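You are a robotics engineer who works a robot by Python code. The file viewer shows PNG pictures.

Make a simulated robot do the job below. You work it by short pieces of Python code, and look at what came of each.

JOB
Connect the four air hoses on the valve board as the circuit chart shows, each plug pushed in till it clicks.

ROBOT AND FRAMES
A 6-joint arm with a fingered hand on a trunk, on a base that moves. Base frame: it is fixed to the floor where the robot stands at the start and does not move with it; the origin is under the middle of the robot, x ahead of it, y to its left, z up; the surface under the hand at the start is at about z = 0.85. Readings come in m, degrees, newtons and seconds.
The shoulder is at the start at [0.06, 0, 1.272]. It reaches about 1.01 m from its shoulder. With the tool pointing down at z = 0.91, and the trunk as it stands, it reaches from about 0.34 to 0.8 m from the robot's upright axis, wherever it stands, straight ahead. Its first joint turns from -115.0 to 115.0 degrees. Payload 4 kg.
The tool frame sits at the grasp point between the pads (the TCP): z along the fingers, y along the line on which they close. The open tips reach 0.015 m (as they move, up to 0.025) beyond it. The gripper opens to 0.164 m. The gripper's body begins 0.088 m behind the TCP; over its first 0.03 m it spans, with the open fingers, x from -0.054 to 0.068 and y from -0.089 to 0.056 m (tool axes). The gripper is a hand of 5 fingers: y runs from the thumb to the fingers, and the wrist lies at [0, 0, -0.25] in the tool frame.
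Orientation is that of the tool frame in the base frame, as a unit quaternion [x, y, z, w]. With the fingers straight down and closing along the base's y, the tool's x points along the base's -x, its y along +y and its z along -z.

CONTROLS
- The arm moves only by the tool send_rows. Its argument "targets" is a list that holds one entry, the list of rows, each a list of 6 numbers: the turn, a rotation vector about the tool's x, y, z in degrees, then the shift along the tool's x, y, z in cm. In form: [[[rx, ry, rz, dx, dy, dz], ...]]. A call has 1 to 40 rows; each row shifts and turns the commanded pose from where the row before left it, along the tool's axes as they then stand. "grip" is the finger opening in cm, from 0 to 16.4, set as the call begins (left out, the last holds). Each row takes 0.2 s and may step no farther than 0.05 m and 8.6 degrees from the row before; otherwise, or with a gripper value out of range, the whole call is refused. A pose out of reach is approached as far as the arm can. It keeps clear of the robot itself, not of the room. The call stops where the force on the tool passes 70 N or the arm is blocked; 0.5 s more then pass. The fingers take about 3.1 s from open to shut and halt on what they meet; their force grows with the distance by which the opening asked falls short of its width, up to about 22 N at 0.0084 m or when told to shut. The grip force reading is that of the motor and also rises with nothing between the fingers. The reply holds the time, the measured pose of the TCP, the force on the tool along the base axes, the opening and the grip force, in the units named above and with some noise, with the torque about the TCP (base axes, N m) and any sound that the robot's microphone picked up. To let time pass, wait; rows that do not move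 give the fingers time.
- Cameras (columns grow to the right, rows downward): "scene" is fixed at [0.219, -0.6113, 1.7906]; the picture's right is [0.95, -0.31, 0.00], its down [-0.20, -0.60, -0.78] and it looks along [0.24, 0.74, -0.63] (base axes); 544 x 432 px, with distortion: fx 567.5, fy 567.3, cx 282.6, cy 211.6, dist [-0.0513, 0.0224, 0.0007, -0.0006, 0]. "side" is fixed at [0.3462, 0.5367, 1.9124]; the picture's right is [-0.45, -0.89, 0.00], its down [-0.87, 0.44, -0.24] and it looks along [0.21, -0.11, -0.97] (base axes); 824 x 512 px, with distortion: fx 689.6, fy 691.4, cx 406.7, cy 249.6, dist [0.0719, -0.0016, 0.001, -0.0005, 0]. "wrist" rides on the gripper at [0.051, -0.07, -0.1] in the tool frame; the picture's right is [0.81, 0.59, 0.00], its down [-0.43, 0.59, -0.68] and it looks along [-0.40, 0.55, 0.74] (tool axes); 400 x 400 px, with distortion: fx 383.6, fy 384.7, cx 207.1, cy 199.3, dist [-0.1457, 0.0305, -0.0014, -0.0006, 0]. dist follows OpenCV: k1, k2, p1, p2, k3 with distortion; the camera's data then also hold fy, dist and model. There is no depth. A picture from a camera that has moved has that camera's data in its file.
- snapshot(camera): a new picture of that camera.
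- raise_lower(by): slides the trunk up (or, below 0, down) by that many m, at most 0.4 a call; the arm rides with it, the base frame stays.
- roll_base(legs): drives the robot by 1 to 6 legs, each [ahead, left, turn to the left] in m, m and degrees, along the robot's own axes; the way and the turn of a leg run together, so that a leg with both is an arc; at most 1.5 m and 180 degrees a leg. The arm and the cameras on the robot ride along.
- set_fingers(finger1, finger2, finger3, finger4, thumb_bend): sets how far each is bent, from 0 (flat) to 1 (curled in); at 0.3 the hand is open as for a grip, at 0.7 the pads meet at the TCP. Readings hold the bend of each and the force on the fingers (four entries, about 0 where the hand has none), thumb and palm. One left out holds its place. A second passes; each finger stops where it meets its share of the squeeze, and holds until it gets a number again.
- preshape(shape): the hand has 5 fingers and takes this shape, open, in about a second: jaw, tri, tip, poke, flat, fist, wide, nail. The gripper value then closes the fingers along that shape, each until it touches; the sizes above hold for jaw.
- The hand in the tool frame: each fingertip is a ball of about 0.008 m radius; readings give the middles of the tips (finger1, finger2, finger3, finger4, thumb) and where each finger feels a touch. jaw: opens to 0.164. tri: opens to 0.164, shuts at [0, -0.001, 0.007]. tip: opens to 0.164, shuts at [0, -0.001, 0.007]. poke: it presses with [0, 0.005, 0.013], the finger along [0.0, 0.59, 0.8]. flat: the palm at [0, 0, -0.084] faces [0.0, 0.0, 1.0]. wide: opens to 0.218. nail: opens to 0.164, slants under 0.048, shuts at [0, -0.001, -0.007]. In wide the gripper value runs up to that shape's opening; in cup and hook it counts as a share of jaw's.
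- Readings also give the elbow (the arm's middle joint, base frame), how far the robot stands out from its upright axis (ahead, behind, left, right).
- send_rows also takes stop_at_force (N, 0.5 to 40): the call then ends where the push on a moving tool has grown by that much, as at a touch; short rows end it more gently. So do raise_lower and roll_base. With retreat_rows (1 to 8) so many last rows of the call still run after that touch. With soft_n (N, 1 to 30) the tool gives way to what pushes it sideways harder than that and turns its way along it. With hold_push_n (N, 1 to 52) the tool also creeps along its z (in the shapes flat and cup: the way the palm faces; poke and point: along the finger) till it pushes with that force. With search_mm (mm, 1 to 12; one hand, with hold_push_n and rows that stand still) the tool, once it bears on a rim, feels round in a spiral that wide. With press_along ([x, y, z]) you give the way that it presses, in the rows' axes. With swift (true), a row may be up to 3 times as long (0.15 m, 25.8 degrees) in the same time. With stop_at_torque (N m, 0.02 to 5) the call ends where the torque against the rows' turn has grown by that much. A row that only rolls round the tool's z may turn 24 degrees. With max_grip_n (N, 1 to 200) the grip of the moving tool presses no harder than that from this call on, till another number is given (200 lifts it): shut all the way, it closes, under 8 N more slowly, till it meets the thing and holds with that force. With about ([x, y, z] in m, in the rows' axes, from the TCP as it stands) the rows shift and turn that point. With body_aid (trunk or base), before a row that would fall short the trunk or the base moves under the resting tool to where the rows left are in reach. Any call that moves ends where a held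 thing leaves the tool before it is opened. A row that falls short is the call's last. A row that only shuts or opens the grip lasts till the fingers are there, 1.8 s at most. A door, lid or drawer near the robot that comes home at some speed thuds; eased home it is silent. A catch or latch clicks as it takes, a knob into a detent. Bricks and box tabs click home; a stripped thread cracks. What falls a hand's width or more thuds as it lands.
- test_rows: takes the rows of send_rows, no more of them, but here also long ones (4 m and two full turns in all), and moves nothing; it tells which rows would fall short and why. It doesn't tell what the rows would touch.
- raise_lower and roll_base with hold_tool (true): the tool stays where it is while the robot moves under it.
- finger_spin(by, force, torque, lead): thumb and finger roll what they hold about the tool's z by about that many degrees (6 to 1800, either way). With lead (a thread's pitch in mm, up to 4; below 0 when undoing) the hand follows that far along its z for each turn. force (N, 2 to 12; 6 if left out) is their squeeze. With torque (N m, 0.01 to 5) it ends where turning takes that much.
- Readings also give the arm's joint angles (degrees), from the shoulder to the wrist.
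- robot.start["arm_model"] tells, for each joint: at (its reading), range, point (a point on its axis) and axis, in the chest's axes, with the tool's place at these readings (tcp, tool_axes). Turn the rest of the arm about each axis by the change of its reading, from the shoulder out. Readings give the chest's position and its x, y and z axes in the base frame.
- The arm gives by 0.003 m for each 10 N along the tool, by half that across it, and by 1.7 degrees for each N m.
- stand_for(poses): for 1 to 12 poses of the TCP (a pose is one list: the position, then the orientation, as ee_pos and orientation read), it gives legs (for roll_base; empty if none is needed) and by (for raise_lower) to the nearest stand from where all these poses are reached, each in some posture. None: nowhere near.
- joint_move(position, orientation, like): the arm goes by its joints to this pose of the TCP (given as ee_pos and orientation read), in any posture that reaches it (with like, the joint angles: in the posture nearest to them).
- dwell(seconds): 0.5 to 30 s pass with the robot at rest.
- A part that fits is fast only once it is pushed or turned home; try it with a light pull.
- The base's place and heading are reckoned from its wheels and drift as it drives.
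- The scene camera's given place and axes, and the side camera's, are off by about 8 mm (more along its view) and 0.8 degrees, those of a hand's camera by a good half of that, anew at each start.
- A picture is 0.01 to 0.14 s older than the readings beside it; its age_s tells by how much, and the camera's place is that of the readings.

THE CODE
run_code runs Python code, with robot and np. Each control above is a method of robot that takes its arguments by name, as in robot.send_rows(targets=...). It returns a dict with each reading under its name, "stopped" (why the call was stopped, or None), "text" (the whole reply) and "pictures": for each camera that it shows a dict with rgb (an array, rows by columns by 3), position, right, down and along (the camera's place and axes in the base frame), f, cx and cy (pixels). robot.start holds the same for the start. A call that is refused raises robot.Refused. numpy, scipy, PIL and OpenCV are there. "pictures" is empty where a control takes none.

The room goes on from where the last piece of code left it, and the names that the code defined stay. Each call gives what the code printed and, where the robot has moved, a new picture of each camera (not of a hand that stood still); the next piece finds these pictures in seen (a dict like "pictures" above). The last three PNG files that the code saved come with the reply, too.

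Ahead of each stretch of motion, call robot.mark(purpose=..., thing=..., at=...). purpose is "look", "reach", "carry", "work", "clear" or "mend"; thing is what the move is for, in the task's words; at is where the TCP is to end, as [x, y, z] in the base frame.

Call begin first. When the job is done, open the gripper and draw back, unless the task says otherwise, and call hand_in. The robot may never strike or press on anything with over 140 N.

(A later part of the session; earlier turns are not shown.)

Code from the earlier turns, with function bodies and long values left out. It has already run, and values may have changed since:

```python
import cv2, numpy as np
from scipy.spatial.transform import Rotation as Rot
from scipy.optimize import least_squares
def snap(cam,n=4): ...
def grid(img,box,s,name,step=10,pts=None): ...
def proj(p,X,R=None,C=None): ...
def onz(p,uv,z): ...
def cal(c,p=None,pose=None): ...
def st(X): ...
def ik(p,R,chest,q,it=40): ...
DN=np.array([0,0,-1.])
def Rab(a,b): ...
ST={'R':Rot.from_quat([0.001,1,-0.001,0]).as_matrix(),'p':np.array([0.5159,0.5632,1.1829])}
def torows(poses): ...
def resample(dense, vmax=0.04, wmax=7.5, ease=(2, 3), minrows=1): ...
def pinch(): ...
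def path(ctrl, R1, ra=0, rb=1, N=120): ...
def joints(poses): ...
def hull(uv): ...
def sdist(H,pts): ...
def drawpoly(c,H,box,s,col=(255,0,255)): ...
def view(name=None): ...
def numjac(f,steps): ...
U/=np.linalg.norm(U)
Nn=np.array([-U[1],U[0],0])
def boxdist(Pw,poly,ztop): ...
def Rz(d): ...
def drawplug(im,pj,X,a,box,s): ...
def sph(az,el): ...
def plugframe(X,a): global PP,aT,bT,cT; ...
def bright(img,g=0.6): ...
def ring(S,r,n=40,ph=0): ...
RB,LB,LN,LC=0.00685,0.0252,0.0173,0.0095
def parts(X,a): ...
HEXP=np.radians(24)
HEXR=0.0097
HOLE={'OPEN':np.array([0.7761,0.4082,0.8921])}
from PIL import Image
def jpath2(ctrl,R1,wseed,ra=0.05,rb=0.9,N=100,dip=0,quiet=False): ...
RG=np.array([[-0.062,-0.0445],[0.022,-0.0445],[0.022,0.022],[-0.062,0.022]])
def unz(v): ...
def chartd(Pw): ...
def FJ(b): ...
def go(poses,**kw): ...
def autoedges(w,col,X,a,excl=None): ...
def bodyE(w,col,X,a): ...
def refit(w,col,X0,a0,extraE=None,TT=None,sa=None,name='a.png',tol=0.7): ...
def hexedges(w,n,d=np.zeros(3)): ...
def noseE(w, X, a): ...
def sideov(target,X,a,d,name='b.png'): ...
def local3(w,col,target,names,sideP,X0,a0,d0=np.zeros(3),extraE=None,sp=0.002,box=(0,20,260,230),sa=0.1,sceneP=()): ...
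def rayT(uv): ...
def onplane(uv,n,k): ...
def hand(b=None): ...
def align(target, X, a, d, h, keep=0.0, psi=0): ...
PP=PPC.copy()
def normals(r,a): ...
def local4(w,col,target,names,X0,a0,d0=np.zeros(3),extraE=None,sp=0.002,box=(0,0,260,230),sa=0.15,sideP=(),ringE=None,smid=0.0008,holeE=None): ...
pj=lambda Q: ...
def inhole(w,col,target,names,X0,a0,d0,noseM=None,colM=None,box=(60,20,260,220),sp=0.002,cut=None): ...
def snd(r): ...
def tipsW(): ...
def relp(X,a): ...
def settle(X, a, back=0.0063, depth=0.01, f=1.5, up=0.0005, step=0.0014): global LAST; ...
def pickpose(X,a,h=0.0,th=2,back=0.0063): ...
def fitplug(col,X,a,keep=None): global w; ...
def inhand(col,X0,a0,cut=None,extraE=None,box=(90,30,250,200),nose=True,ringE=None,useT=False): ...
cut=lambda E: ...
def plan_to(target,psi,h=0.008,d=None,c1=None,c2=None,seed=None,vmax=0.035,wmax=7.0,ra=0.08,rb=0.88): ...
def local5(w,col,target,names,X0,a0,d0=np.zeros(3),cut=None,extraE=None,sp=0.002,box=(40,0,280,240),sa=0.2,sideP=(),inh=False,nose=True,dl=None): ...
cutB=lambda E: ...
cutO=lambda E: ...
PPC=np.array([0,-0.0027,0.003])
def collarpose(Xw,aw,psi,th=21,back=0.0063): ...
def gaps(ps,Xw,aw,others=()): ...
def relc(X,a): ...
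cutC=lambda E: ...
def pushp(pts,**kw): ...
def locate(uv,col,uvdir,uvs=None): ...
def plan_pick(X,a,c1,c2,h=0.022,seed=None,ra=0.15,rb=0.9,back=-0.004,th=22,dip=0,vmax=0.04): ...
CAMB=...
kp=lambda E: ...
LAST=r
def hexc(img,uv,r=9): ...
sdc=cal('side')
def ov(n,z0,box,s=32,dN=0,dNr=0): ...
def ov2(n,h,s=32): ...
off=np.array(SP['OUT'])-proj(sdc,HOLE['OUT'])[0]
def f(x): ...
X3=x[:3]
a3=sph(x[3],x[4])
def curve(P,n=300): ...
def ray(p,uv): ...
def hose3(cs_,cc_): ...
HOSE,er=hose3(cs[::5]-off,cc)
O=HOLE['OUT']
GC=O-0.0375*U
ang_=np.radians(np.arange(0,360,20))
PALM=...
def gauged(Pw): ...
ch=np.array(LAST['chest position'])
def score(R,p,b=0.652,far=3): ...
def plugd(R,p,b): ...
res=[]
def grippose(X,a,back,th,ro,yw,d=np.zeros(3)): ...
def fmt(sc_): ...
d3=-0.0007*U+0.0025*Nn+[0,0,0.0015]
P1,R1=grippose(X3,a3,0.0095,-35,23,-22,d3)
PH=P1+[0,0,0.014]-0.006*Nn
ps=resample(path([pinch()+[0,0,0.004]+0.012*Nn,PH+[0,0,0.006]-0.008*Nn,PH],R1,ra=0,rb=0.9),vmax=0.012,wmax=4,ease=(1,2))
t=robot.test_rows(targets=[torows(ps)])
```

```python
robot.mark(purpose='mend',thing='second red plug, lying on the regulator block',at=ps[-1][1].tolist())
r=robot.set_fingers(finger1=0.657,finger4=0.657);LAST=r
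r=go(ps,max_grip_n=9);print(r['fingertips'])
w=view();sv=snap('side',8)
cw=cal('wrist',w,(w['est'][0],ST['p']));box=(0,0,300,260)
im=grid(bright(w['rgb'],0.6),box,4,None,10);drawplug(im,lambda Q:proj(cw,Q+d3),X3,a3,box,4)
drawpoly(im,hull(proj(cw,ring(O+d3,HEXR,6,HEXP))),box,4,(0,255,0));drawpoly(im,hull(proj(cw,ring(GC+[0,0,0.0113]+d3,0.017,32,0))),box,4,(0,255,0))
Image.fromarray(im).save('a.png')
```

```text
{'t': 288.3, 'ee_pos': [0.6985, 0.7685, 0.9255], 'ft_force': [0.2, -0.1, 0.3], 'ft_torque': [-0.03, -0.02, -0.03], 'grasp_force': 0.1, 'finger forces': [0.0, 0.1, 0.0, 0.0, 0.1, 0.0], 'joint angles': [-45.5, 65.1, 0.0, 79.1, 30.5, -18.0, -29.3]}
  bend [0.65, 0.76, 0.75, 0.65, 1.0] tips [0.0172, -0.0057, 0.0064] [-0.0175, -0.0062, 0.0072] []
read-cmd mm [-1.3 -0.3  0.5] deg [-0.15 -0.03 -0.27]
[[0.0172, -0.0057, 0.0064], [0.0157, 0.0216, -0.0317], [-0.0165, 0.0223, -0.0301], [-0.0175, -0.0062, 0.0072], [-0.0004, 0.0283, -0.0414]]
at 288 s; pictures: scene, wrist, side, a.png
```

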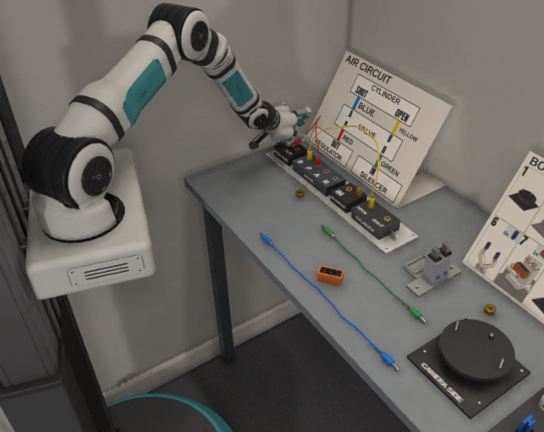

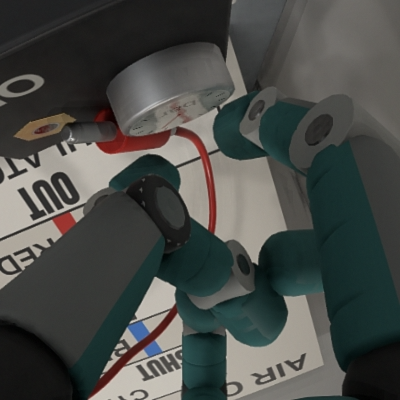

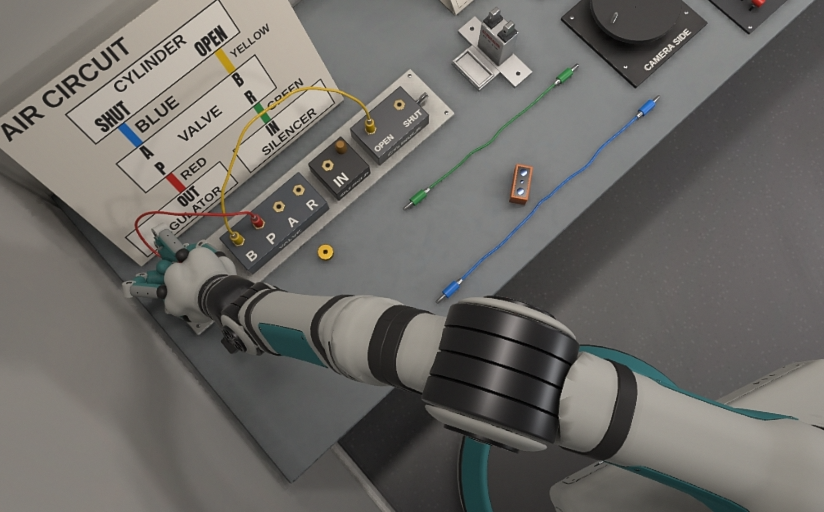

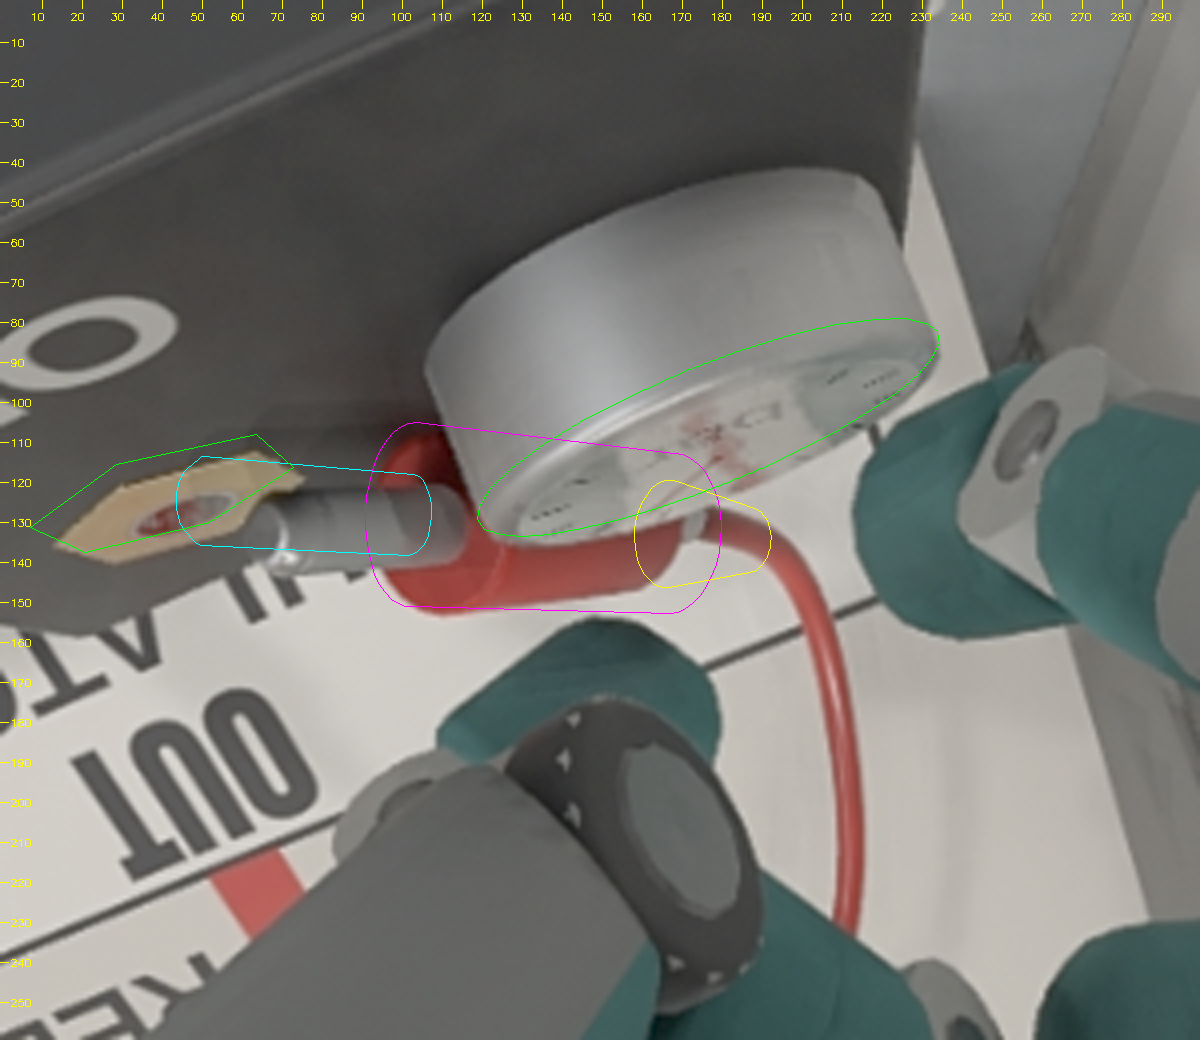

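```python
grid(bright(w['rgb'],0.6),(40,90,220,180),8,'b.png',10)
grid(bright(sv['rgb'],0.7),(110,190,280,340),7,'c.png',10)
HXP=np.array([(13,136),(28,140),(58,132),(75.5,119.5),(62,112.5),(30,120.5)],float)
EB=np.array([(96,142),(102,149.5),(112,152.5),(126,151),(140,149.5),(158,146.7),(166,141.5),(169.3,134),(107,107.5),(99,111),(95.5,118)],float)
EN=np.array([(68,142.5),(80,142.5),(94,141),(76,122.5),(92,121.7),(61,137)],float)
EG=np.array([(106,90),(112,79),(140,60),(170,47),(200,41.5),(215,44),(223,57),(231,78),(234.5,89),(228,100),(200,114),(170,128),(140,136),(126,135),(119,125),(112,106)],float)
def f(x):
    X=x[:3];a=sph(x[3],x[4]);d=x[5:8];P_=parts(X,a)
    r=[(sdist(hull(proj(cw,P_['body']+d)),EB)-0.3)/0.7,sdist(hull(proj(cw,P_['nose']+d)),EN)/0.7]
    r.append((proj(cw,X+a*(LB/2+LN)+d)[0]-[64,134])/1.5);r.append((proj(cw,X+a*(LB/2)+d)[0]-[109.5,130])/1.0)
    r.append(sdist(hull(proj(cw,ring(O+d,HEXR,6,HEXP))),HXP)/0.7);r.append((proj(cw,X-a*(LB/2+LC)+d)[0]-[171,131])/2.5)
    G=O+x[8]*U+d;r.append(sdist(hull(proj(cw,np.r_[ring(G-[0,0,0.0008],x[9],32,0),ring(G+[0,0,x[10]],x[9],32,0)])),EG)/1.0)
    r.append((d-d3)/0.002);r.append([(P_['body'][:,2].min()-O[2]+0.0008)/0.001,(x[8]+0.0375)/0.001])
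    return np.concatenate(r)
x0=np.r_[X3+0.004*Nn,np.arctan2(a3[1],a3[0]),np.arcsin(a3[2]),d3,-0.0375,0.017,0.0113]
stp=[1e-4]*3+[3e-3]*2+[1e-4]*6
s=least_squares(f,x0,x_scale=np.array(stp)*10,loss='soft_l1',jac=numjac(f,stp));x=s.x;print(s.fun.round(1),x[8:])
X4=x[:3];a4=sph(x[3],x[4]);d4=x[5:8];print('centre',unz(X4-O),'dir',unz(a4*1e-1)/100,'tip',unz(X4+a4*(LB/2+LN)-O),'rear',unz(X4-a4*LB/2-O),'d',unz(d4))
im=grid(bright(w['rgb'],0.6),box,4,None,10);drawplug(im,lambda Q:proj(cw,Q+d4),X4,a4,box,4);Image.fromarray(im).save('a.png')
```

```text
[ 0.7  0.3 -0.5 -0.7 -0.9  0.1  0.5  1.  -1.5 -1.2  0.9  1.2  0.1  0.7  1.5  0.8 -0.5  0.9 -0.8 -1.3  0.6  0.   0.2 -0.5  0.1 -0.9 -0.9 -0.6 -1.3 -0.6 -0.2
  1.3  0.8  0.6 -0.  -0.8 -0.1  0.4 -1.4  1.3 -0.2 -0.3  0.5 -0.2  0.2  0.3  0.3  0.6 -0.7  0.2] [-0.0373  0.0167  0.0111]
centre [-20.7  22.5   5.6] dir [ 0.483 -0.876 -0.017] tip [-6.3 -3.7  5. ] rear [-26.8  33.5   5.8] d [-1.1  3.3  2.7]
at 288 s; pictures: b.png, c.png, a.png
```

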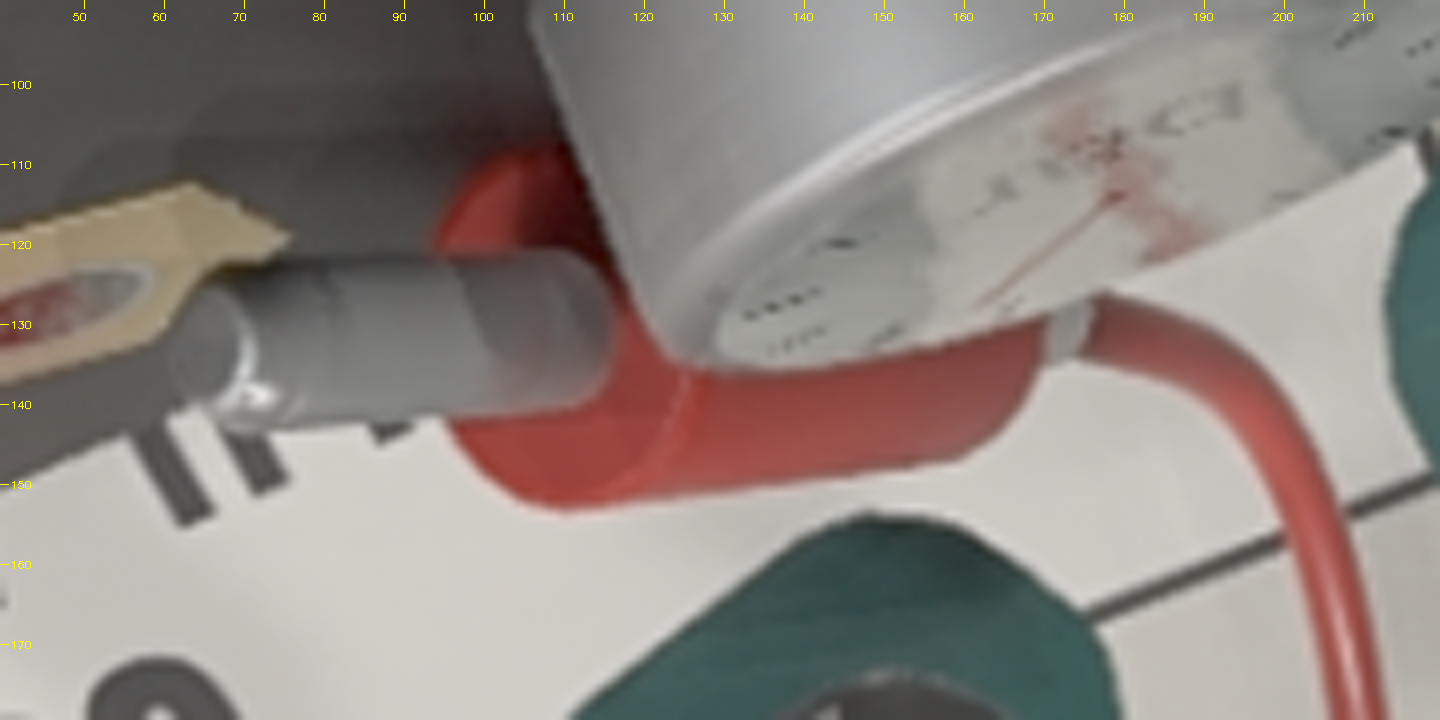

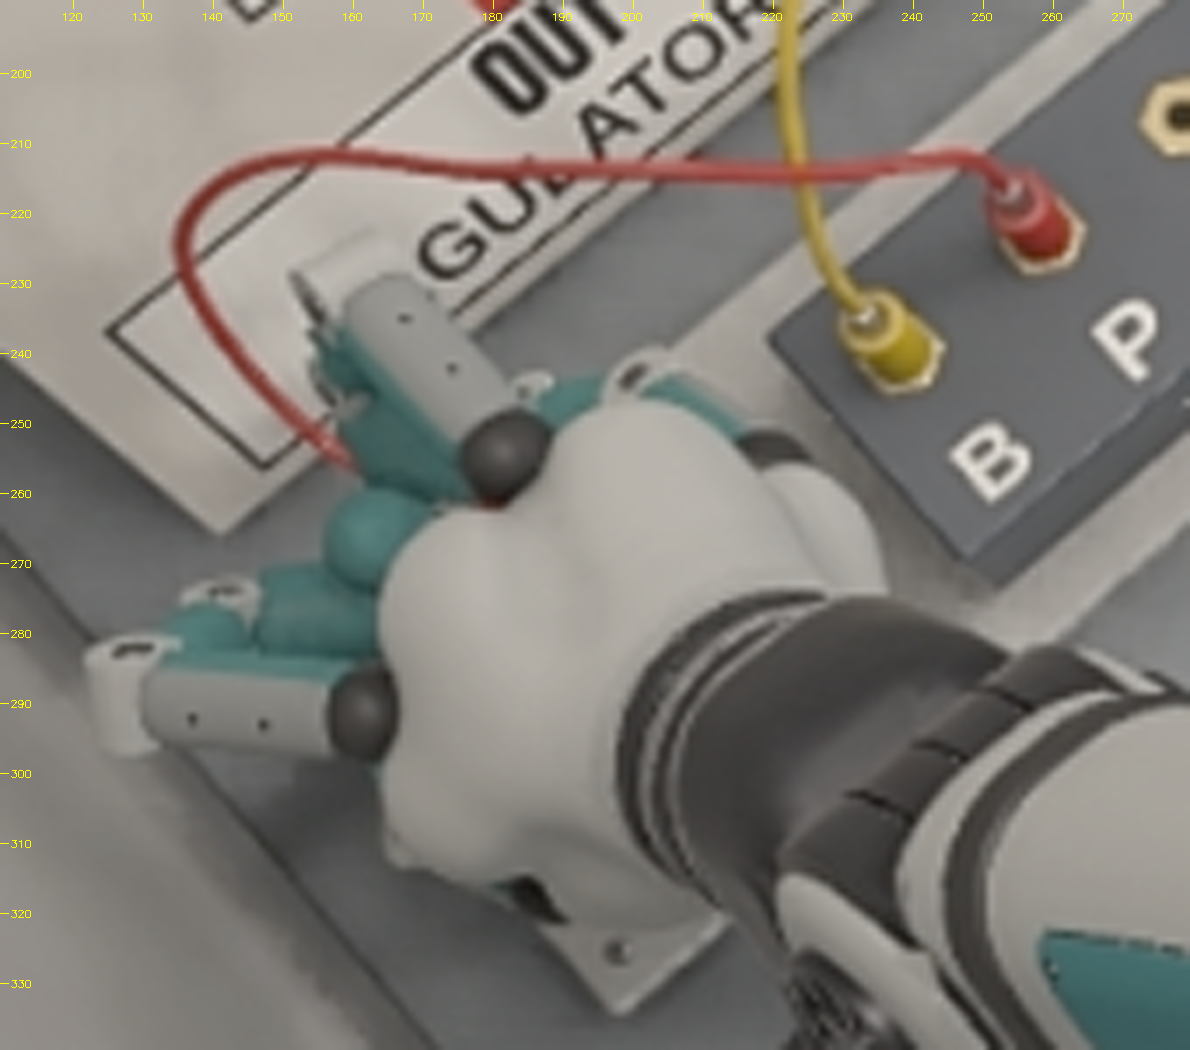

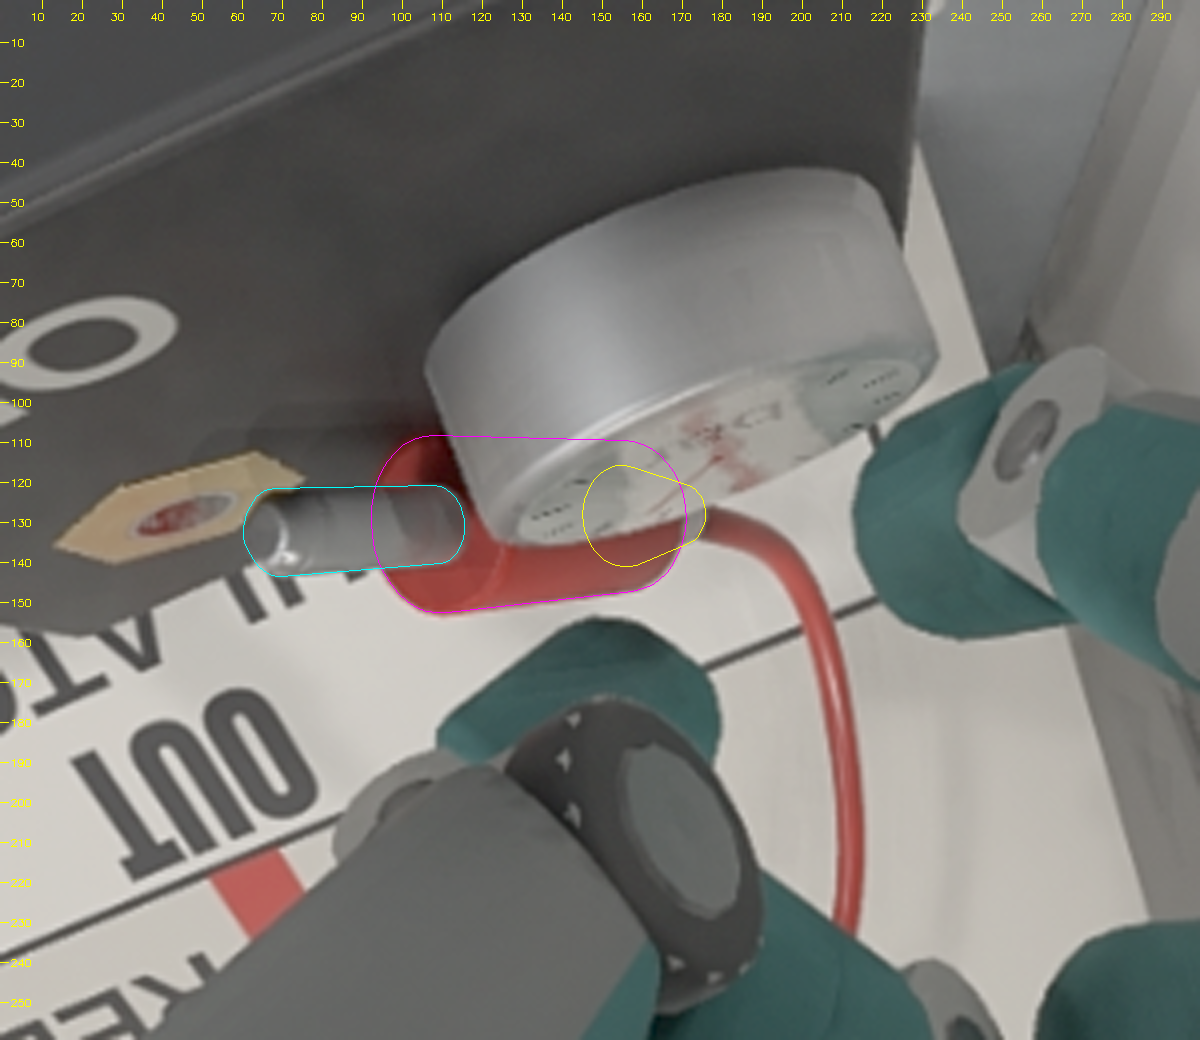

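```python
sc=snap('scene',8);grid(bright(sc['rgb'],0.7),(260,90,350,180),10,'c.png',5)
X3,a3,d3=X4.copy(),a4.copy(),d4.copy()
# hose: the old curve, moved onto the new side-view trace
cs2=curve([(172,261.5),(163,258.5),(157,254.5),(148,245),(139,233),(135.3,223),(139,215.7),(147,212.3),(157,211.7),(180,213.7),(205,214),(225,214.5),(240,213),(248,212.3),(253,216)])[::5]
zz=HOSE[:,2]-np.interp(np.arange(60),[0,10,30,59],[0.009,0.010,0.004,0]);HOSE=np.array([onz(sdc,q_-off,z_)[0] for q_,z_ in zip(cs2,zz)])
print([unz(h-O).round().tolist() for h in HOSE[:36:4]])
res=[]
for back in (-0.004,0.0063,0.010,0.014):
  for th in (-45,-40,-35,-30,-25,-20,-10):
    for ro in (0,5,10,15,20,25):
      for yw in (-20,-12,-5,3):
        P1,R1=grippose(X3,a3,back,th,ro,yw);p=P1-R1@PP
        sc_=score(R1,p,0.657,5);s2=score(R1,p,0.7 if back>0 else 0.66,5);sc_={k:min(sc_[k],s2[k]) for k in sc_};sc_['plug']=plugd(R1,p,0.66);m=min(sc_.values())
        if m>-0.002:
            q,e=ik(p,R1,ch,[-45,66,78,30,-18,-29]);res.append((m,back,th,ro,yw,fmt(sc_),q.round(),round(e*1e3,1),(unz(R1[:,2]*1e-1)/100).round(2),round(np.degrees(Rot.from_matrix(R1.T@ST['R']).magnitude()))))
res.sort(key=lambda r_:-r_[0]);print(len(res))
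for bk in (-0.004,0.0063,0.010,0.014):
    for r_ in [r_ for r_ in res if r_[1]==bk][:9]: print(*r_[1:])
```

```text
[[-31.0, 38.0, 7.0], [-39.0, 54.0, 8.0], [-41.0, 69.0, 16.0], [-38.0, 80.0, 32.0], [-34.0, 88.0, 56.0], [-22.0, 92.0, 75.0], [-5.0, 84.0, 86.0], [8.0, 72.0, 90.0], [19.0, 60.0, 89.0]]
4
0.0063 -45 5 -20 {'g': -0.2, 'blk': -0.3, 'hose': -1.3, 'wall': 46.5, 'chart': 40.2, 'plug': -0.6} [-42.  69.  73.  10.  -7.   5.] 0.0 [-0.29  0.66 -0.69] 18
0.0063 -40 0 -20 {'g': 3.2, 'blk': -0.4, 'hose': -1.9, 'wall': 47.4, 'chart': 40.4, 'plug': 1.9} [-41.  69.  69.  66.   3. -49.] 0.0 [-0.32  0.57 -0.76] 24
0.01 -45 5 -20 {'g': -1.0, 'blk': 1.7, 'hose': -1.5, 'wall': 44.7, 'chart': 37.4, 'plug': -1.9} [-42.  69.  72.  10.  -7.   4.] 0.0 [-0.29  0.66 -0.69] 18
0.01 -45 0 -20 {'g': 0.0, 'blk': -0.8, 'hose': -0.0, 'wall': 46.9, 'chart': 37.1, 'plug': -1.9} [-41.  69.  71. -28.  -7.  44.] 0.0 [-0.35  0.63 -0.7 ] 22
at 288 s; pictures: c.png
```

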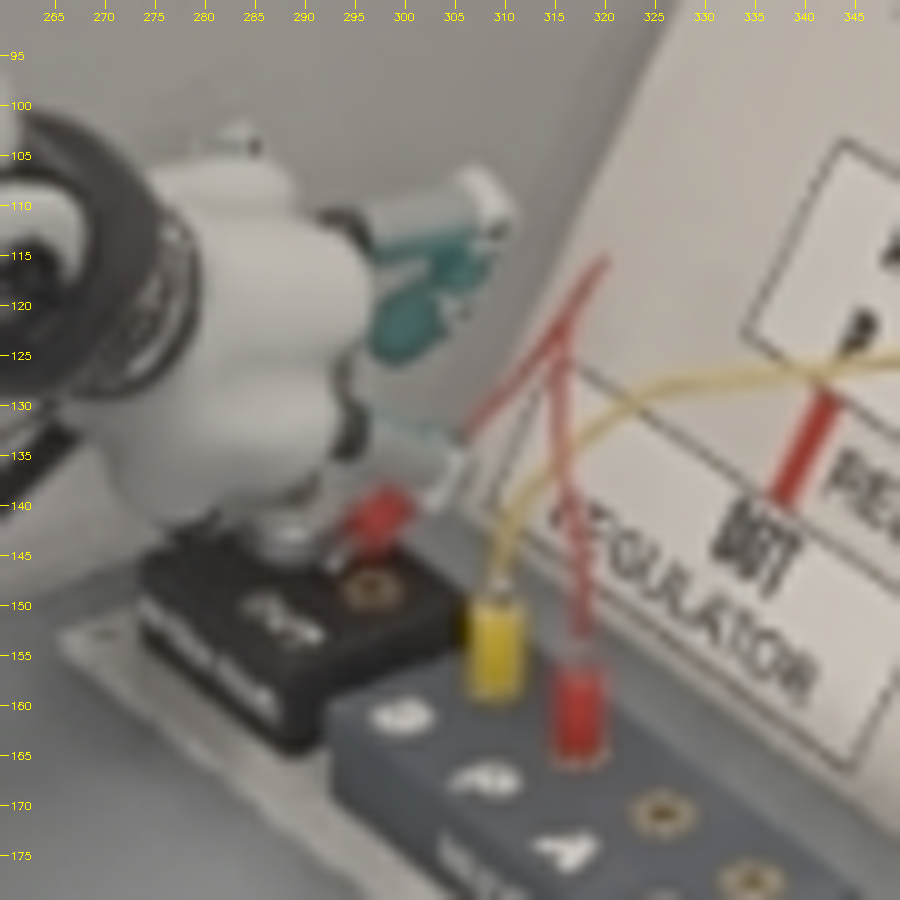

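```python
cc2=curve([(300,139),(303,135.5),(306,132),(312,125),(317,119),(320.2,114.8),(318.2,117.8),(315.6,123),(315.5,132),(317,142),(318,152),(317.5,156)])
HOSE,er=hose3(cs2-off,cc2);print([unz(h-O).round().tolist() for h in HOSE[:56:4]],(er*1e3).round(1).max())
res=[]
for back in (-0.004,0.0063,0.010,0.014):
  for th in (-45,-40,-35,-30,-25,-20,-15,-10):
    for ro in (-10,-5,0,5,10,15,20,25):
      for yw in (-25,-18,-10,0):
        P1,R1=grippose(X3,a3,back,th,ro,yw);p=P1-R1@PP
        sc_=score(R1,p,0.657,7);s2=score(R1,p,0.7 if back>0 else 0.66,7);sc_={k:min(sc_[k],s2[k]) for k in sc_};sc_['plug']=plugd(R1,p,0.66);m=min(v+(0.004 if k=='hose' else 0) for k,v in sc_.items())
        if m>-0.003:
            q,e=ik(p,R1,ch,[-45,66,78,30,-18,-29]);res.append((m,back,th,ro,yw,fmt(sc_),q.round(),round(e*1e3,1),(unz(R1[:,2]*1e-1)/100).round(2),round(np.degrees(Rot.from_matrix(R1.T@ST['R']).magnitude()))))
res.sort(key=lambda r_:-r_[0]);print(len(res))
for bk in (-0.004,0.0063,0.010,0.014):
    for r_ in [r_ for r_ in res if r_[1]==bk][:10]: print(*r_[1:])
```

```text
[[-31.0, 38.0, 7.0], [-39.0, 54.0, 9.0], [-41.0, 68.0, 18.0], [-39.0, 81.0, 30.0], [-35.0, 93.0, 45.0], [-23.0, 97.0, 66.0], [-5.0, 87.0, 81.0], [8.0, 74.0, 87.0], [19.0, 60.0, 90.0], [31.0, 47.0, 92.0], [43.0, 34.0, 94.0], [55.0, 24.0, 92.0], [67.0, 17.0, 80.0], [79.0, 12.0, 67.0]] 0.4
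196
0.0063 -40 0 -18 {'g': 2.1, 'blk': 0.9, 'hose': -1.2, 'wall': 47.9, 'chart': 40.3, 'plug': 1.6} [-41.  69.  69.  66.   3. -51.] 0.0 [-0.32  0.57 -0.76] 22
0.0063 -35 0 -18 {'g': 3.1, 'blk': 1.9, 'hose': -3.2, 'wall': 46.6, 'chart': 40.7, 'plug': 4.1} [-41.  70.  65.  15.  10.  -0.] 0.0 [-0.28  0.51 -0.81] 24
0.0063 -35 10 -25 {'g': 5.1, 'blk': 0.8, 'hose': -2.7, 'wall': 40.0, 'chart': 41.9, 'plug': 5.1} [ -44.   70.   65.  139.  -11. -122.] 0.0 [-0.16  0.58 -0.8 ] 23
0.0063 -30 5 -25 {'g': 6.9, 'blk': 1.5, 'hose': -3.4, 'wall': 40.6, 'chart': 42.2, 'plug': 5.4} [ -43.   71.   60.  170.  -18. -151.] 0.0 [-0.18  0.49 -0.85] 29
0.0063 -40 -10 -10 {'g': 0.6, 'blk': 2.1, 'hose': -2.4, 'wall': 55.3, 'chart': 39.1, 'plug': 0.9} [ -38.   70.   68. -100.  -13.  111.] 0.0 [-0.43  0.51 -0.74] 25
0.0063 -35 -5 -18 {'g': 4.2, 'blk': 0.9, 'hose': -3.6, 'wall': 49.3, 'chart': 40.5, 'plug': 4.1} [-39.  70.  64.  36.  13. -20.] 0.1 [-0.35  0.48 -0.81] 28
0.0063 -30 10 -25 {'g': 6.4, 'blk': 0.9, 'hose': -3.6, 'wall': 38.3, 'chart': 42.5, 'plug': 5.4} [ -44.   71.   60.  155.  -19. -137.] 0.1 [-0.12  0.52 -0.84] 26
0.0063 -40 10 -25 {'g': 1.6, 'blk': 0.4, 'hose': -1.1, 'wall': 41.6, 'chart': 41.3, 'plug': 2.5} [-44.  69.  69.  92.  -7. -75.] 0.0 [-0.2   0.64 -0.74] 20
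0.0063 -35 5 -25 {'g': 5.8, 'blk': 0.1, 'hose': -1.5, 'wall': 42.2, 'chart': 41.7, 'plug': 5.1} [ -42.   70.   65.  165.  -10. -146.] 0.1 [-0.22  0.55 -0.81] 26
0.0063 -30 0 -25 {'g': 7.7, 'blk': 0.1, 'hose': -3.8, 'wall': 43.3, 'chart': 42.0, 'plug': 5.4} [-41.  71.  59.   7.  19.  15.] 0.0 [-0.25  0.45 -0.86] 32
0.01 -40 10 -25 {'g': 1.7, 'blk': 2.1, 'hose': -1.9, 'wall': 39.8, 'chart': 38.6, 'plug': 1.7} [-44.  69.  68.  97.  -7. -80.] 0.0 [-0.2   0.64 -0.74] 20
0.01 -35 5 -25 {'g': 6.2, 'blk': 2.5, 'hose': -2.5, 'wall': 40.4, 'chart': 38.9, 'plug': 4.6} [ -42.   70.   64.  166.  -10. -146.] 0.1 [-0.22  0.55 -0.81] 26
0.01 -35 0 -25 {'g': 7.1, 'blk': 0.6, 'hose': -2.4, 'wall': 43.0, 'chart': 38.7, 'plug': 4.6} [-41.  70.  63.  14.  11.   8.] 0.0 [-0.28  0.51 -0.81] 30
0.01 -35 10 -25 {'g': 5.2, 'blk': 2.4, 'hose': -3.4, 'wall': 38.2, 'chart': 39.2, 'plug': 4.6} [ -44.   70.   64.  141.  -12. -124.] 0.0 [-0.16  0.58 -0.8 ] 23
0.01 -40 0 -18 {'g': 3.4, 'blk': 3.1, 'hose': -1.7, 'wall': 46.1, 'chart': 37.4, 'plug': 0.6} [-41.  69.  68.  56.   4. -42.] 0.0 [-0.32  0.57 -0.76] 22
0.01 -40 -5 -18 {'g': 4.4, 'blk': 0.8, 'hose': -1.6, 'wall': 48.7, 'chart': 37.2, 'plug': 0.6} [-39.  70.  67.  73.   8. -56.] 0.0 [-0.38  0.54 -0.75] 26
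0.01 -40 5 -18 {'g': 2.5, 'blk': 1.3, 'hose': -3.1, 'wall': 43.8, 'chart': 37.8, 'plug': 0.6} [ -42.   69.   68.  127.   -2. -114.] 0.1 [-0.26  0.61 -0.75] 18
0.01 -40 5 -25 {'g': 2.7, 'blk': 0.5, 'hose': -0.1, 'wall': 42.0, 'chart': 38.3, 'plug': 1.7} [ -42.   69.   68.  126.   -2. -107.] 0.1 [-0.26  0.61 -0.75] 24
0.01 -35 0 -18 {'g': 6.4, 'blk': 3.7, 'hose': -4.0, 'wall': 44.8, 'chart': 38.0, 'plug': 3.3} [-41.  70.  63.  14.  11.   1.] 0.0 [-0.28  0.51 -0.81] 24
0.01 -30 5 -25 {'g': 9.6, 'blk': 4.1, 'hose': -4.2, 'wall': 38.8, 'chart': 39.5, 'plug': 5.3} [ -43.   72.   58.  171.  -19. -151.] 0.0 [-0.18  0.49 -0.85] 29
0.014 -15 25 -25 {'g': 12.5, 'blk': 1.6, 'hose': -0.9, 'wall': 4.7, 'chart': 37.8, 'plug': 5.3} [ -49.   96.   11.  151.  -61. -143.] 5.1 [ 0.22  0.44 -0.87] 37
0.014 -40 10 -25 {'g': 1.7, 'blk': 3.7, 'hose': -2.6, 'wall': 37.9, 'chart': 35.6, 'plug': 1.1} [-44.  70.  67. 103.  -7. -86.] 0.0 [-0.2   0.64 -0.74] 20
0.014 -40 5 -25 {'g': 2.8, 'blk': 2.7, 'hose': -1.0, 'wall': 40.1, 'chart': 35.3, 'plug': 1.1} [ -42.   70.   67.  137.   -3. -118.] 0.1 [-0.26  0.61 -0.75] 24
0.014 -35 0 -25 {'g': 7.2, 'blk': 3.1, 'hose': -3.0, 'wall': 41.1, 'chart': 35.7, 'plug': 4.2} [-41.  71.  62.  13.  11.   9.] 0.0 [-0.28  0.51 -0.81] 30
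0.014 -20 25 -25 {'g': 10.0, 'blk': 0.6, 'hose': 1.2, 'wall': 11.5, 'chart': 37.9, 'plug': 5.2} [ -49.   83.   36.  144.  -46. -133.] 0.0 [ 0.18  0.5  -0.85] 32
0.014 -35 5 -25 {'g': 6.3, 'blk': 4.9, 'hose': -3.4, 'wall': 38.5, 'chart': 35.8, 'plug': 4.2} [ -42.   71.   62.  167.  -11. -147.] 0.1 [-0.22  0.55 -0.81] 26
0.014 -40 0 -25 {'g': 3.7, 'blk': 0.6, 'hose': -0.3, 'wall': 42.6, 'chart': 35.1, 'plug': 1.1} [-41.  70.  67.  49.   4. -27.] 0.0 [-0.32  0.57 -0.76] 28
0.014 -30 20 -25 {'g': 5.9, 'blk': 0.5, 'hose': -2.8, 'wall': 25.1, 'chart': 37.5, 'plug': 5.4} [ -47.   74.   56.  133.  -26. -120.] 0.0 [ 0.01  0.59 -0.8 ] 23
0.014 -35 -5 -25 {'g': 8.0, 'blk': 1.1, 'hose': -3.7, 'wall': 44.0, 'chart': 35.5, 'plug': 4.2} [-39.  71.  61.  33.  14.  -9.] 0.1 [-0.35  0.48 -0.81] 34
0.014 -40 15 -25 {'g': 0.6, 'blk': 1.2, 'hose': -4.1, 'wall': 36.1, 'chart': 35.9, 'plug': 1.1} [-45.  71.  67.  95. -11. -80.] 0.0 [-0.14  0.67 -0.73] 17
at 288 s; pictures: none, as the robot has not moved
```

```python
P1,R1=grippose(X3,a3,0.008,-36,0,-15,d3);print(fmt(score(R1,P1-d3-R1@PP,0.657,7)),ik(P1-R1@PP,R1,ch,[-41,70,65,15,10,0])[0].round())
dense=jpath2([pinch()+0.006*U+0.010*Nn+[0,0,0.003],P1+[0,0,0.018],P1],R1,[15,10,0],ra=0,rb=0.75)
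ps=resample(dense,vmax=0.009,wmax=6,ease=(1,2))
def tipd(R,p,b):
    Hd=hand(b);Q=np.concatenate([Hd['f1'][20:],Hd['f4'][20:]])@R.T+p;Pb=X3+np.linspace(-LB/2+0.002,LB/2,8)[:,None]*a3
    return np.linalg.norm(Q[:,None]-Pb,axis=2).min()-0.015
for (R_,p_),q in zip(ps,joints(ps)): print(unz(p_+R_@PP-O-d3),fmt(score(R_,p_-d3,0.655,7)),round(plugd(R_,p_-d3,0.655)*1e3,1),round(tipd(R_,p_-d3,0.655)*1e3,1),q.round())
t=robot.test_rows(targets=[torows(ps)]);print(t['text'])
```

```text
{'g': 3.3, 'blk': 1.6, 'hose': -4.0, 'wall': 45.5, 'chart': 40.0} [-41.  70.  64.  16.   9.  -5.]
q0 [-45.  66.  78.  30. -18. -29.] q1 [-41.  70.  64.  16.   9.  -5.] turn 22.0 direct 22.0
[-34.8  29.5  27.1] {'g': 5.7, 'blk': 13.3, 'hose': 17.7, 'wall': 32.0, 'chart': 59.3} 11.2 4.6 [-44.  66.  78.  28. -15. -26.]
[-32.9  33.4  26.8] {'g': 8.2, 'blk': 14.8, 'hose': 7.3, 'wall': 37.4, 'chart': 55.7} 12.2 5.0 [-43.  65.  75.  25.  -8. -20.]
[-31.7  36.1  25.2] {'g': 9.6, 'blk': 15.1, 'hose': -2.2, 'wall': 41.5, 'chart': 52.6} 12.0 4.2 [-42.  66.  72.  22.  -2. -15.]
[-31.   38.5  21.7] {'g': 9.6, 'blk': 13.6, 'hose': -10.5, 'wall': 44.4, 'chart': 49.1} 10.8 2.5 [-41.  67.  68.  18.   5.  -8.]
[-30.7  40.2  14.1] {'g': 6.8, 'blk': 8.3, 'hose': -9.9, 'wall': 45.6, 'chart': 44.2} 9.0 0.8 [-41.  69.  65.  16.   9.  -5.]
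[-30.6  40.5   8.6] {'g': 4.6, 'blk': 3.8, 'hose': -6.4, 'wall': 45.5, 'chart': 41.2} 5.4 1.4 [-41.  70.  65.  16.   9.  -5.]
[-30.6  40.5   5.9] {'g': 3.4, 'blk': 1.4, 'hose': -4.0, 'wall': 45.5, 'chart': 39.8} 2.9 2.2 [-41.  70.  64.  16.   9.  -5.]
every row is in reach
fingertips at the last pose, as now bent (base frame): [[0.705, 0.782, 0.898], [0.709, 0.775, 0.945], [0.727, 0.749, 0.94], [0.724, 0.753, 0.893], [0.718, 0.76, 0.953]]
at 288 s; pictures: scene, wrist, side
```

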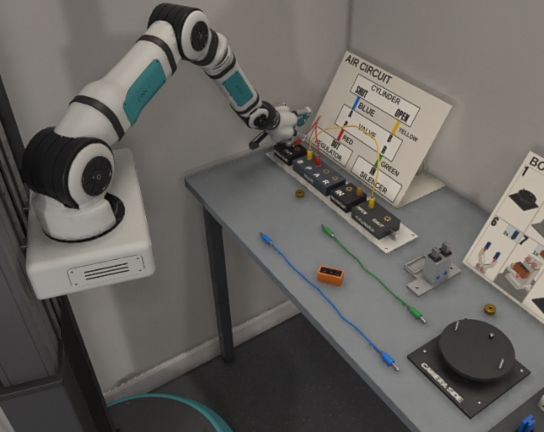

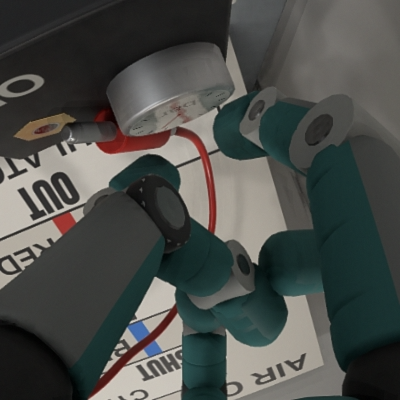

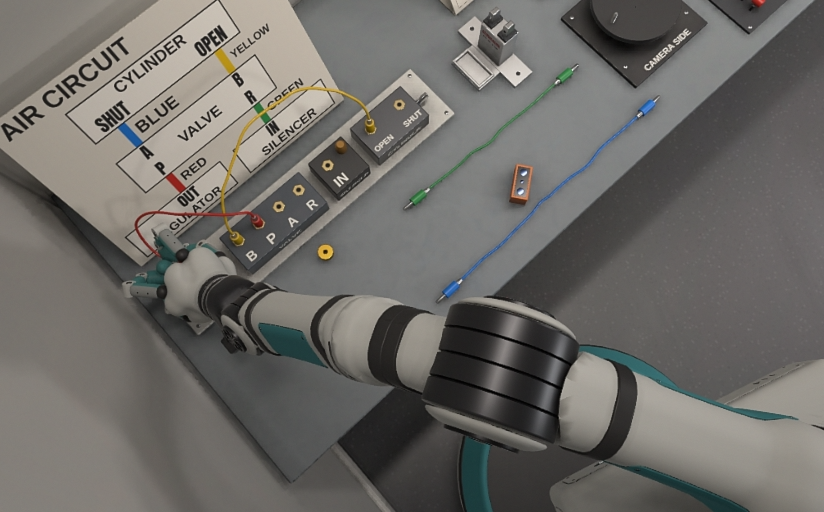

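```python
def who(R,p):
    return {n:round(float(np.linalg.norm((Q@R.T+p)[:,None]-HOSE[7:],axis=2).min()-0.012)*1e3,1) for n,Q in hand(0.655).items() if n in('f2','f3','f4')}
for args,ra,rb in (((0.008,-36,0,-15),0.35,1.0),((0.008,-39,0,-17),0.3,1.0),((0.008,-40,-3,-16),0.3,1.0)):
    P1,R1=grippose(X3,a3,*args,d3);q1=ik(P1-R1@PP,R1,ch,[-41,70,65,25,5,-10])[0];print(args,q1.round())
    ps=resample(path([pinch()+0.006*U+0.010*Nn+[0,0,-0.002],P1+[0,0,0.014],P1],R1,ra=ra,rb=rb),vmax=0.009,wmax=5,ease=(1,2))
    for (R_,p_),q in zip(ps,joints(ps)): sc_=fmt(score(R_,p_-d3,0.655,7));print(unz(p_+R_@PP-O-d3),sc_['g'],sc_['blk'],who(R_,p_-d3),round(plugd(R_,p_-d3,0.655)*1e3,1),round(tipd(R_,p_-d3,0.655)*1e3,1),q.round())
```

```text
(0.008, -36, 0, -15) [-41.  70.  64.  16.   9.  -5.]
[-34.5  30.2  25.4] 3.4 11.2 {'f2': 61.7, 'f3': 19.7, 'f4': 23.3} 11.1 3.9 [-45.  66.  78.  29. -17. -28.]
[-31.9  35.8  22.2] 2.5 9.0 {'f2': 54.8, 'f3': 11.3, 'f4': 20.3} 11.8 4.3 [-44.  67.  76.  30. -15. -28.]
[-31.2  37.9  19.6] 3.3 8.3 {'f2': 50.0, 'f3': 2.8, 'f4': 19.4} 10.4 3.3 [-43.  67.  74.  35.  -9. -31.]
[-30.8  39.4  16. ] 3.8 6.8 {'f2': 44.4, 'f3': -5.9, 'f4': 19.3} 8.7 2.2 [-42.  67.  71.  56.  -3. -50.]
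[-30.7  40.3  11.5] 3.9 4.6 {'f2': 38.0, 'f3': -8.8, 'f4': 20.3} 6.2 1.4 [ -42.   68.   68.  180.   -4. -171.]
[-30.6  40.5   7.9] 3.6 2.6 {'f2': 33.3, 'f3': -5.4, 'f4': 21.8} 4.1 1.7 [ -41.   69.   66.  194.   -7. -183.]
[-30.6  40.5   5.9] 3.4 1.4 {'f2': 30.8, 'f3': -4.0, 'f4': 22.9} 2.9 2.2 [ -41.   70.   64.  196.   -9. -185.]
(0.008, -39, 0, -17) [-41.  69.  67.  36.   5. -22.]
[-34.5  30.   25.4] 3.4 11.2 {'f2': 61.9, 'f3': 19.8, 'f4': 23.3} 11.1 3.9 [-45.  66.  78.  29. -17. -28.]
[-32.1  35.3  22.7] 3.0 9.7 {'f2': 55.5, 'f3': 11.3, 'f4': 20.6} 12.1 4.1 [-44.  67.  76.  29. -15. -27.]
[-31.2  37.6  20. ] 4.0 9.0 {'f2': 50.8, 'f3': 2.2, 'f4': 19.6} 10.6 3.1 [-43.  67.  74.  30. -10. -25.]
[-30.8  39.3  16.4] 4.5 7.6 {'f2': 45.2, 'f3': -6.8, 'f4': 19.4} 8.3 2.0 [-42.  67.  72.  29.  -5. -22.]
[-30.7  40.2  11.8] 4.6 5.3 {'f2': 38.9, 'f3': -7.8, 'f4': 20.4} 5.4 1.2 [-42.  68.  70.  66.   0. -56.]
[-30.6  40.5   8. ] 4.2 3.3 {'f2': 34.2, 'f3': -4.0, 'f4': 21.9} 3.0 1.6 [-41.  69.  68.  37.   3. -25.]
[-30.6  40.5   5.9] 3.9 2.1 {'f2': 31.7, 'f3': -2.0, 'f4': 23.0} 1.5 2.2 [-41.  69.  67.  36.   5. -23.]
(0.008, -40, -3, -16) [-40.  69.  67.  66.   6. -52.]
[-34.7  29.6  25.6] 3.5 11.3 {'f2': 62.3, 'f3': 20.3, 'f4': 23.6} 10.9 3.9 [-45.  66.  78.  29. -17. -28.]
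[-32.3  34.7  23.1] 2.9 9.8 {'f2': 56.4, 'f3': 12.8, 'f4': 20.8} 12.2 4.2 [-44.  67.  76.  28. -15. -27.]
[-31.5  36.9  21.1] 3.8 9.5 {'f2': 52.6, 'f3': 4.5, 'f4': 19.8} 11.1 3.4 [-43.  67.  75.  25. -11. -21.]
[-31.   38.5  18.4] 4.4 8.7 {'f2': 48.3, 'f3': -3.6, 'f4': 19.2} 9.3 2.4 [-42.  67.  73.  18.  -7. -12.]
[-30.7  39.7  15. ] 4.6 7.5 {'f2': 43.4, 'f3': -10.6, 'f4': 19.4} 7.1 1.5 [-41.  68.  72.  -7.  -4.  15.]
[-30.7  40.3  10.9] 4.5 5.5 {'f2': 37.9, 'f3': -6.0, 'f4': 20.5} 4.4 1.2 [-41.  68.  70. -82.  -3.  93.]
[-30.6  40.5   7.7] 4.2 3.8 {'f2': 33.9, 'f3': -3.0, 'f4': 22.0} 2.1 1.8 [ -40.   69.   68. -108.   -5.  121.]
[-30.6  40.5   5.9] 3.8 1.9 {'f2': 31.7, 'f3': -1.7, 'f4': 23.0} 0.8 2.3 [ -40.   69.   67. -114.   -6.  127.]
at 288 s; pictures: none, as the robot has not moved
```

```python
P1,R1=grippose(X3,a3,0.008,-39,0,-17);print('knuckle',unz(P1+R1@(hand(0.655)['f3'][9]-PP)-O),'now',unz(ST['p']+ST['R']@hand(0.655)['f3'][9]-O-d3))
def ev(P_,R):
    p=P_-R@PP;sc_=score(R,p,0.655,7);return min(sc_['g'],sc_['blk'],sc_['hose'],plugd(R,p,0.655)+0.002,tipd(R,p,0.655)),sc_
R0=ST['R'].copy();xa,za=R0[:,0],np.array([0,0,1.]);fa=np.cross(za,xa)
for bk in (0.008,0.012):
  for h in (0.014,0.009,0.004,0):
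    best=[]
    for pit in range(0,26,3):
        for rol in range(-12,25,4):
            for yaw in range(-20,21,5):
                R=Rz(yaw)@Rot.from_rotvec(np.radians(rol)*Nn*-1).as_matrix()@Rot.from_rotvec(np.radians(pit)*xa).as_matrix()@R0
                m,sc_=ev(X3-a3*(LB/2+bk)+[0,0,h],R);best.append((m,pit,rol,yaw,fmt(sc_),R))
    best.sort(key=lambda b_:-b_[0])
    for b_ in best[:3]: R=b_[-1];print(bk,h,round(b_[0]*1e3,1),*b_[1:5],(unz(R[:,2]*1e-1)/100).round(2),'x.a',round(R[:,0]@a3,2),ik(X3-a3*(LB/2+bk)+[0,0,h]-R@PP,R,ch,[-45,66,78,30,-18,-29])[0].round())
```

```text
knuckle [18.9 72.5 73.2] now [ -4.   39.1 108.8]
0.008 0.014 5.9 6 4 -10 {'g': 6.6, 'blk': 6.3, 'hose': 11.7, 'wall': 25.2, 'chart': 49.4} [-0.04  0.71 -0.71] x.a -0.28 [-48.  69.  68.  95. -20. -87.]
0.008 0.014 5.8 9 4 -10 {'g': 7.0, 'blk': 6.7, 'hose': 10.1, 'wall': 24.4, 'chart': 49.6} [-0.02  0.67 -0.74] x.a -0.28 [ -47.   70.   65.  109.  -20. -101.]
0.008 0.014 5.7 3 4 -10 {'g': 6.1, 'blk': 5.7, 'hose': 13.4, 'wall': 26.0, 'chart': 49.2} [-0.05  0.74 -0.67] x.a -0.28 [-48.  69.  70.  81. -20. -74.]
0.008 0.009 3.0 9 0 -5 {'g': 3.0, 'blk': 3.0, 'hose': 4.2, 'wall': 29.4, 'chart': 45.4} [-0.13  0.67 -0.73] x.a -0.2 [-45.  69.  69.  94. -12. -89.]
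0.008 0.009 2.9 6 0 -10 {'g': 5.5, 'blk': 3.0, 'hose': 6.2, 'wall': 30.1, 'chart': 46.4} [-0.09  0.72 -0.69] x.a -0.28 [-47.  69.  69.  83. -17. -73.]
0.008 0.009 2.8 15 4 -10 {'g': 6.4, 'blk': 2.8, 'hose': 4.6, 'wall': 23.0, 'chart': 47.4} [ 0.    0.59 -0.81] x.a -0.28 [ -47.   72.   59.  132.  -25. -125.]
0.008 0.004 0.3 6 -4 -15 {'g': 1.3, 'blk': 0.3, 'hose': 2.0, 'wall': 35.1, 'chart': 44.6} [-0.07  0.73 -0.68] x.a -0.37 [-47.  70.  69.  79. -19. -63.]
0.008 0.004 -0.1 9 0 -20 {'g': 4.7, 'blk': 0.3, 'hose': 4.1, 'wall': 20.7, 'chart': 46.0} [ 0.04  0.68 -0.73] x.a -0.45 [-49.  72.  62. 109. -25. -91.]
0.008 0.004 -0.2 6 -4 -20 {'g': 1.3, 'blk': 1.3, 'hose': 3.7, 'wall': 22.7, 'chart': 45.7} [-0.    0.74 -0.68] x.a -0.45 [-49.  71.  67.  88. -23. -68.]
0.008 0 -0.9 12 -12 -15 {'g': -0.4, 'blk': -0.2, 'hose': -0.9, 'wall': 38.2, 'chart': 41.7} [-0.16  0.68 -0.71] x.a -0.37 [-45.  69.  70.  77. -11. -57.]
0.008 0 -0.9 12 -8 -20 {'g': 0.8, 'blk': 0.1, 'hose': -0.9, 'wall': 24.5, 'chart': 43.5} [-0.05  0.68 -0.73] x.a -0.45 [-47.  71.  66. 102. -18. -79.]
0.008 0 -1.0 12 -4 -20 {'g': 1.9, 'blk': -1.0, 'hose': -0.4, 'wall': 22.1, 'chart': 44.1} [-0.    0.66 -0.75] x.a -0.45 [-48.  72.  63. 112. -22. -92.]
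0.012 0.014 7.5 12 4 -5 {'g': 8.1, 'blk': 7.5, 'hose': 8.1, 'wall': 21.4, 'chart': 45.6} [-0.06  0.63 -0.78] x.a -0.19 [ -46.   70.   63.  123.  -18. -120.]
0.012 0.014 7.3 18 8 -10 {'g': 11.2, 'blk': 7.4, 'hose': 7.3, 'wall': 16.0, 'chart': 47.7} [ 0.08  0.54 -0.84] x.a -0.27 [ -48.   75.   50.  142.  -34. -137.]
0.012 0.014 7.3 9 4 -10 {'g': 10.5, 'blk': 7.4, 'hose': 9.5, 'wall': 22.5, 'chart': 46.6} [-0.02  0.67 -0.74] x.a -0.28 [ -47.   70.   64.  111.  -20. -103.]
0.012 0.009 4.0 9 0 -10 {'g': 9.4, 'blk': 4.3, 'hose': 4.0, 'wall': 27.4, 'chart': 43.6} [-0.08  0.68 -0.73] x.a -0.28 [-47.  70.  66. 102. -17. -92.]
0.012 0.009 3.8 3 0 -15 {'g': 5.2, 'blk': 4.0, 'hose': 8.4, 'wall': 28.6, 'chart': 44.4} [-0.03  0.76 -0.66] x.a -0.37 [-48.  71.  68.  81. -22. -67.]
0.012 0.009 3.8 12 4 -15 {'g': 12.7, 'blk': 4.1, 'hose': 6.0, 'wall': 22.5, 'chart': 45.5} [ 0.04  0.63 -0.78] x.a -0.36 [ -48.   73.   58.  124.  -27. -112.]
0.012 0.004 1.4 6 0 -20 {'g': 2.5, 'blk': 2.3, 'hose': 6.0, 'wall': 19.5, 'chart': 42.8} [ 0.04  0.72 -0.69] x.a -0.45 [-49.  73.  63. 100. -25. -81.]
0.012 0.004 1.4 9 4 -20 {'g': 5.8, 'blk': 1.5, 'hose': 6.9, 'wall': 17.1, 'chart': 42.6} [ 0.09  0.66 -0.74] x.a -0.44 [ -50.   74.   57.  117.  -30. -101.]
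0.012 0.004 1.3 15 8 -20 {'g': 11.0, 'blk': 1.4, 'hose': 5.1, 'wall': 12.0, 'chart': 42.6} [ 0.16  0.56 -0.81] x.a -0.43 [ -50.   79.   46.  136.  -39. -122.]
0.012 0 0.7 12 0 -20 {'g': 3.0, 'blk': 0.7, 'hose': 0.8, 'wall': 18.0, 'chart': 41.2} [ 0.05  0.64 -0.76] x.a -0.45 [ -48.   74.   58.  121.  -26. -102.]
0.012 0 0.2 15 4 -20 {'g': 6.2, 'blk': 0.2, 'hose': 1.1, 'wall': 14.5, 'chart': 41.0} [ 0.11  0.58 -0.81] x.a -0.44 [ -49.   77.   50.  133.  -34. -118.]
0.012 0 0.1 9 0 -20 {'g': 0.8, 'blk': 0.1, 'hose': 3.2, 'wall': 18.7, 'chart': 41.0} [ 0.04  0.68 -0.73] x.a -0.45 [-49.  74.  60. 110. -25. -92.]
at 288 s; pictures: none, as the robot has not moved
```

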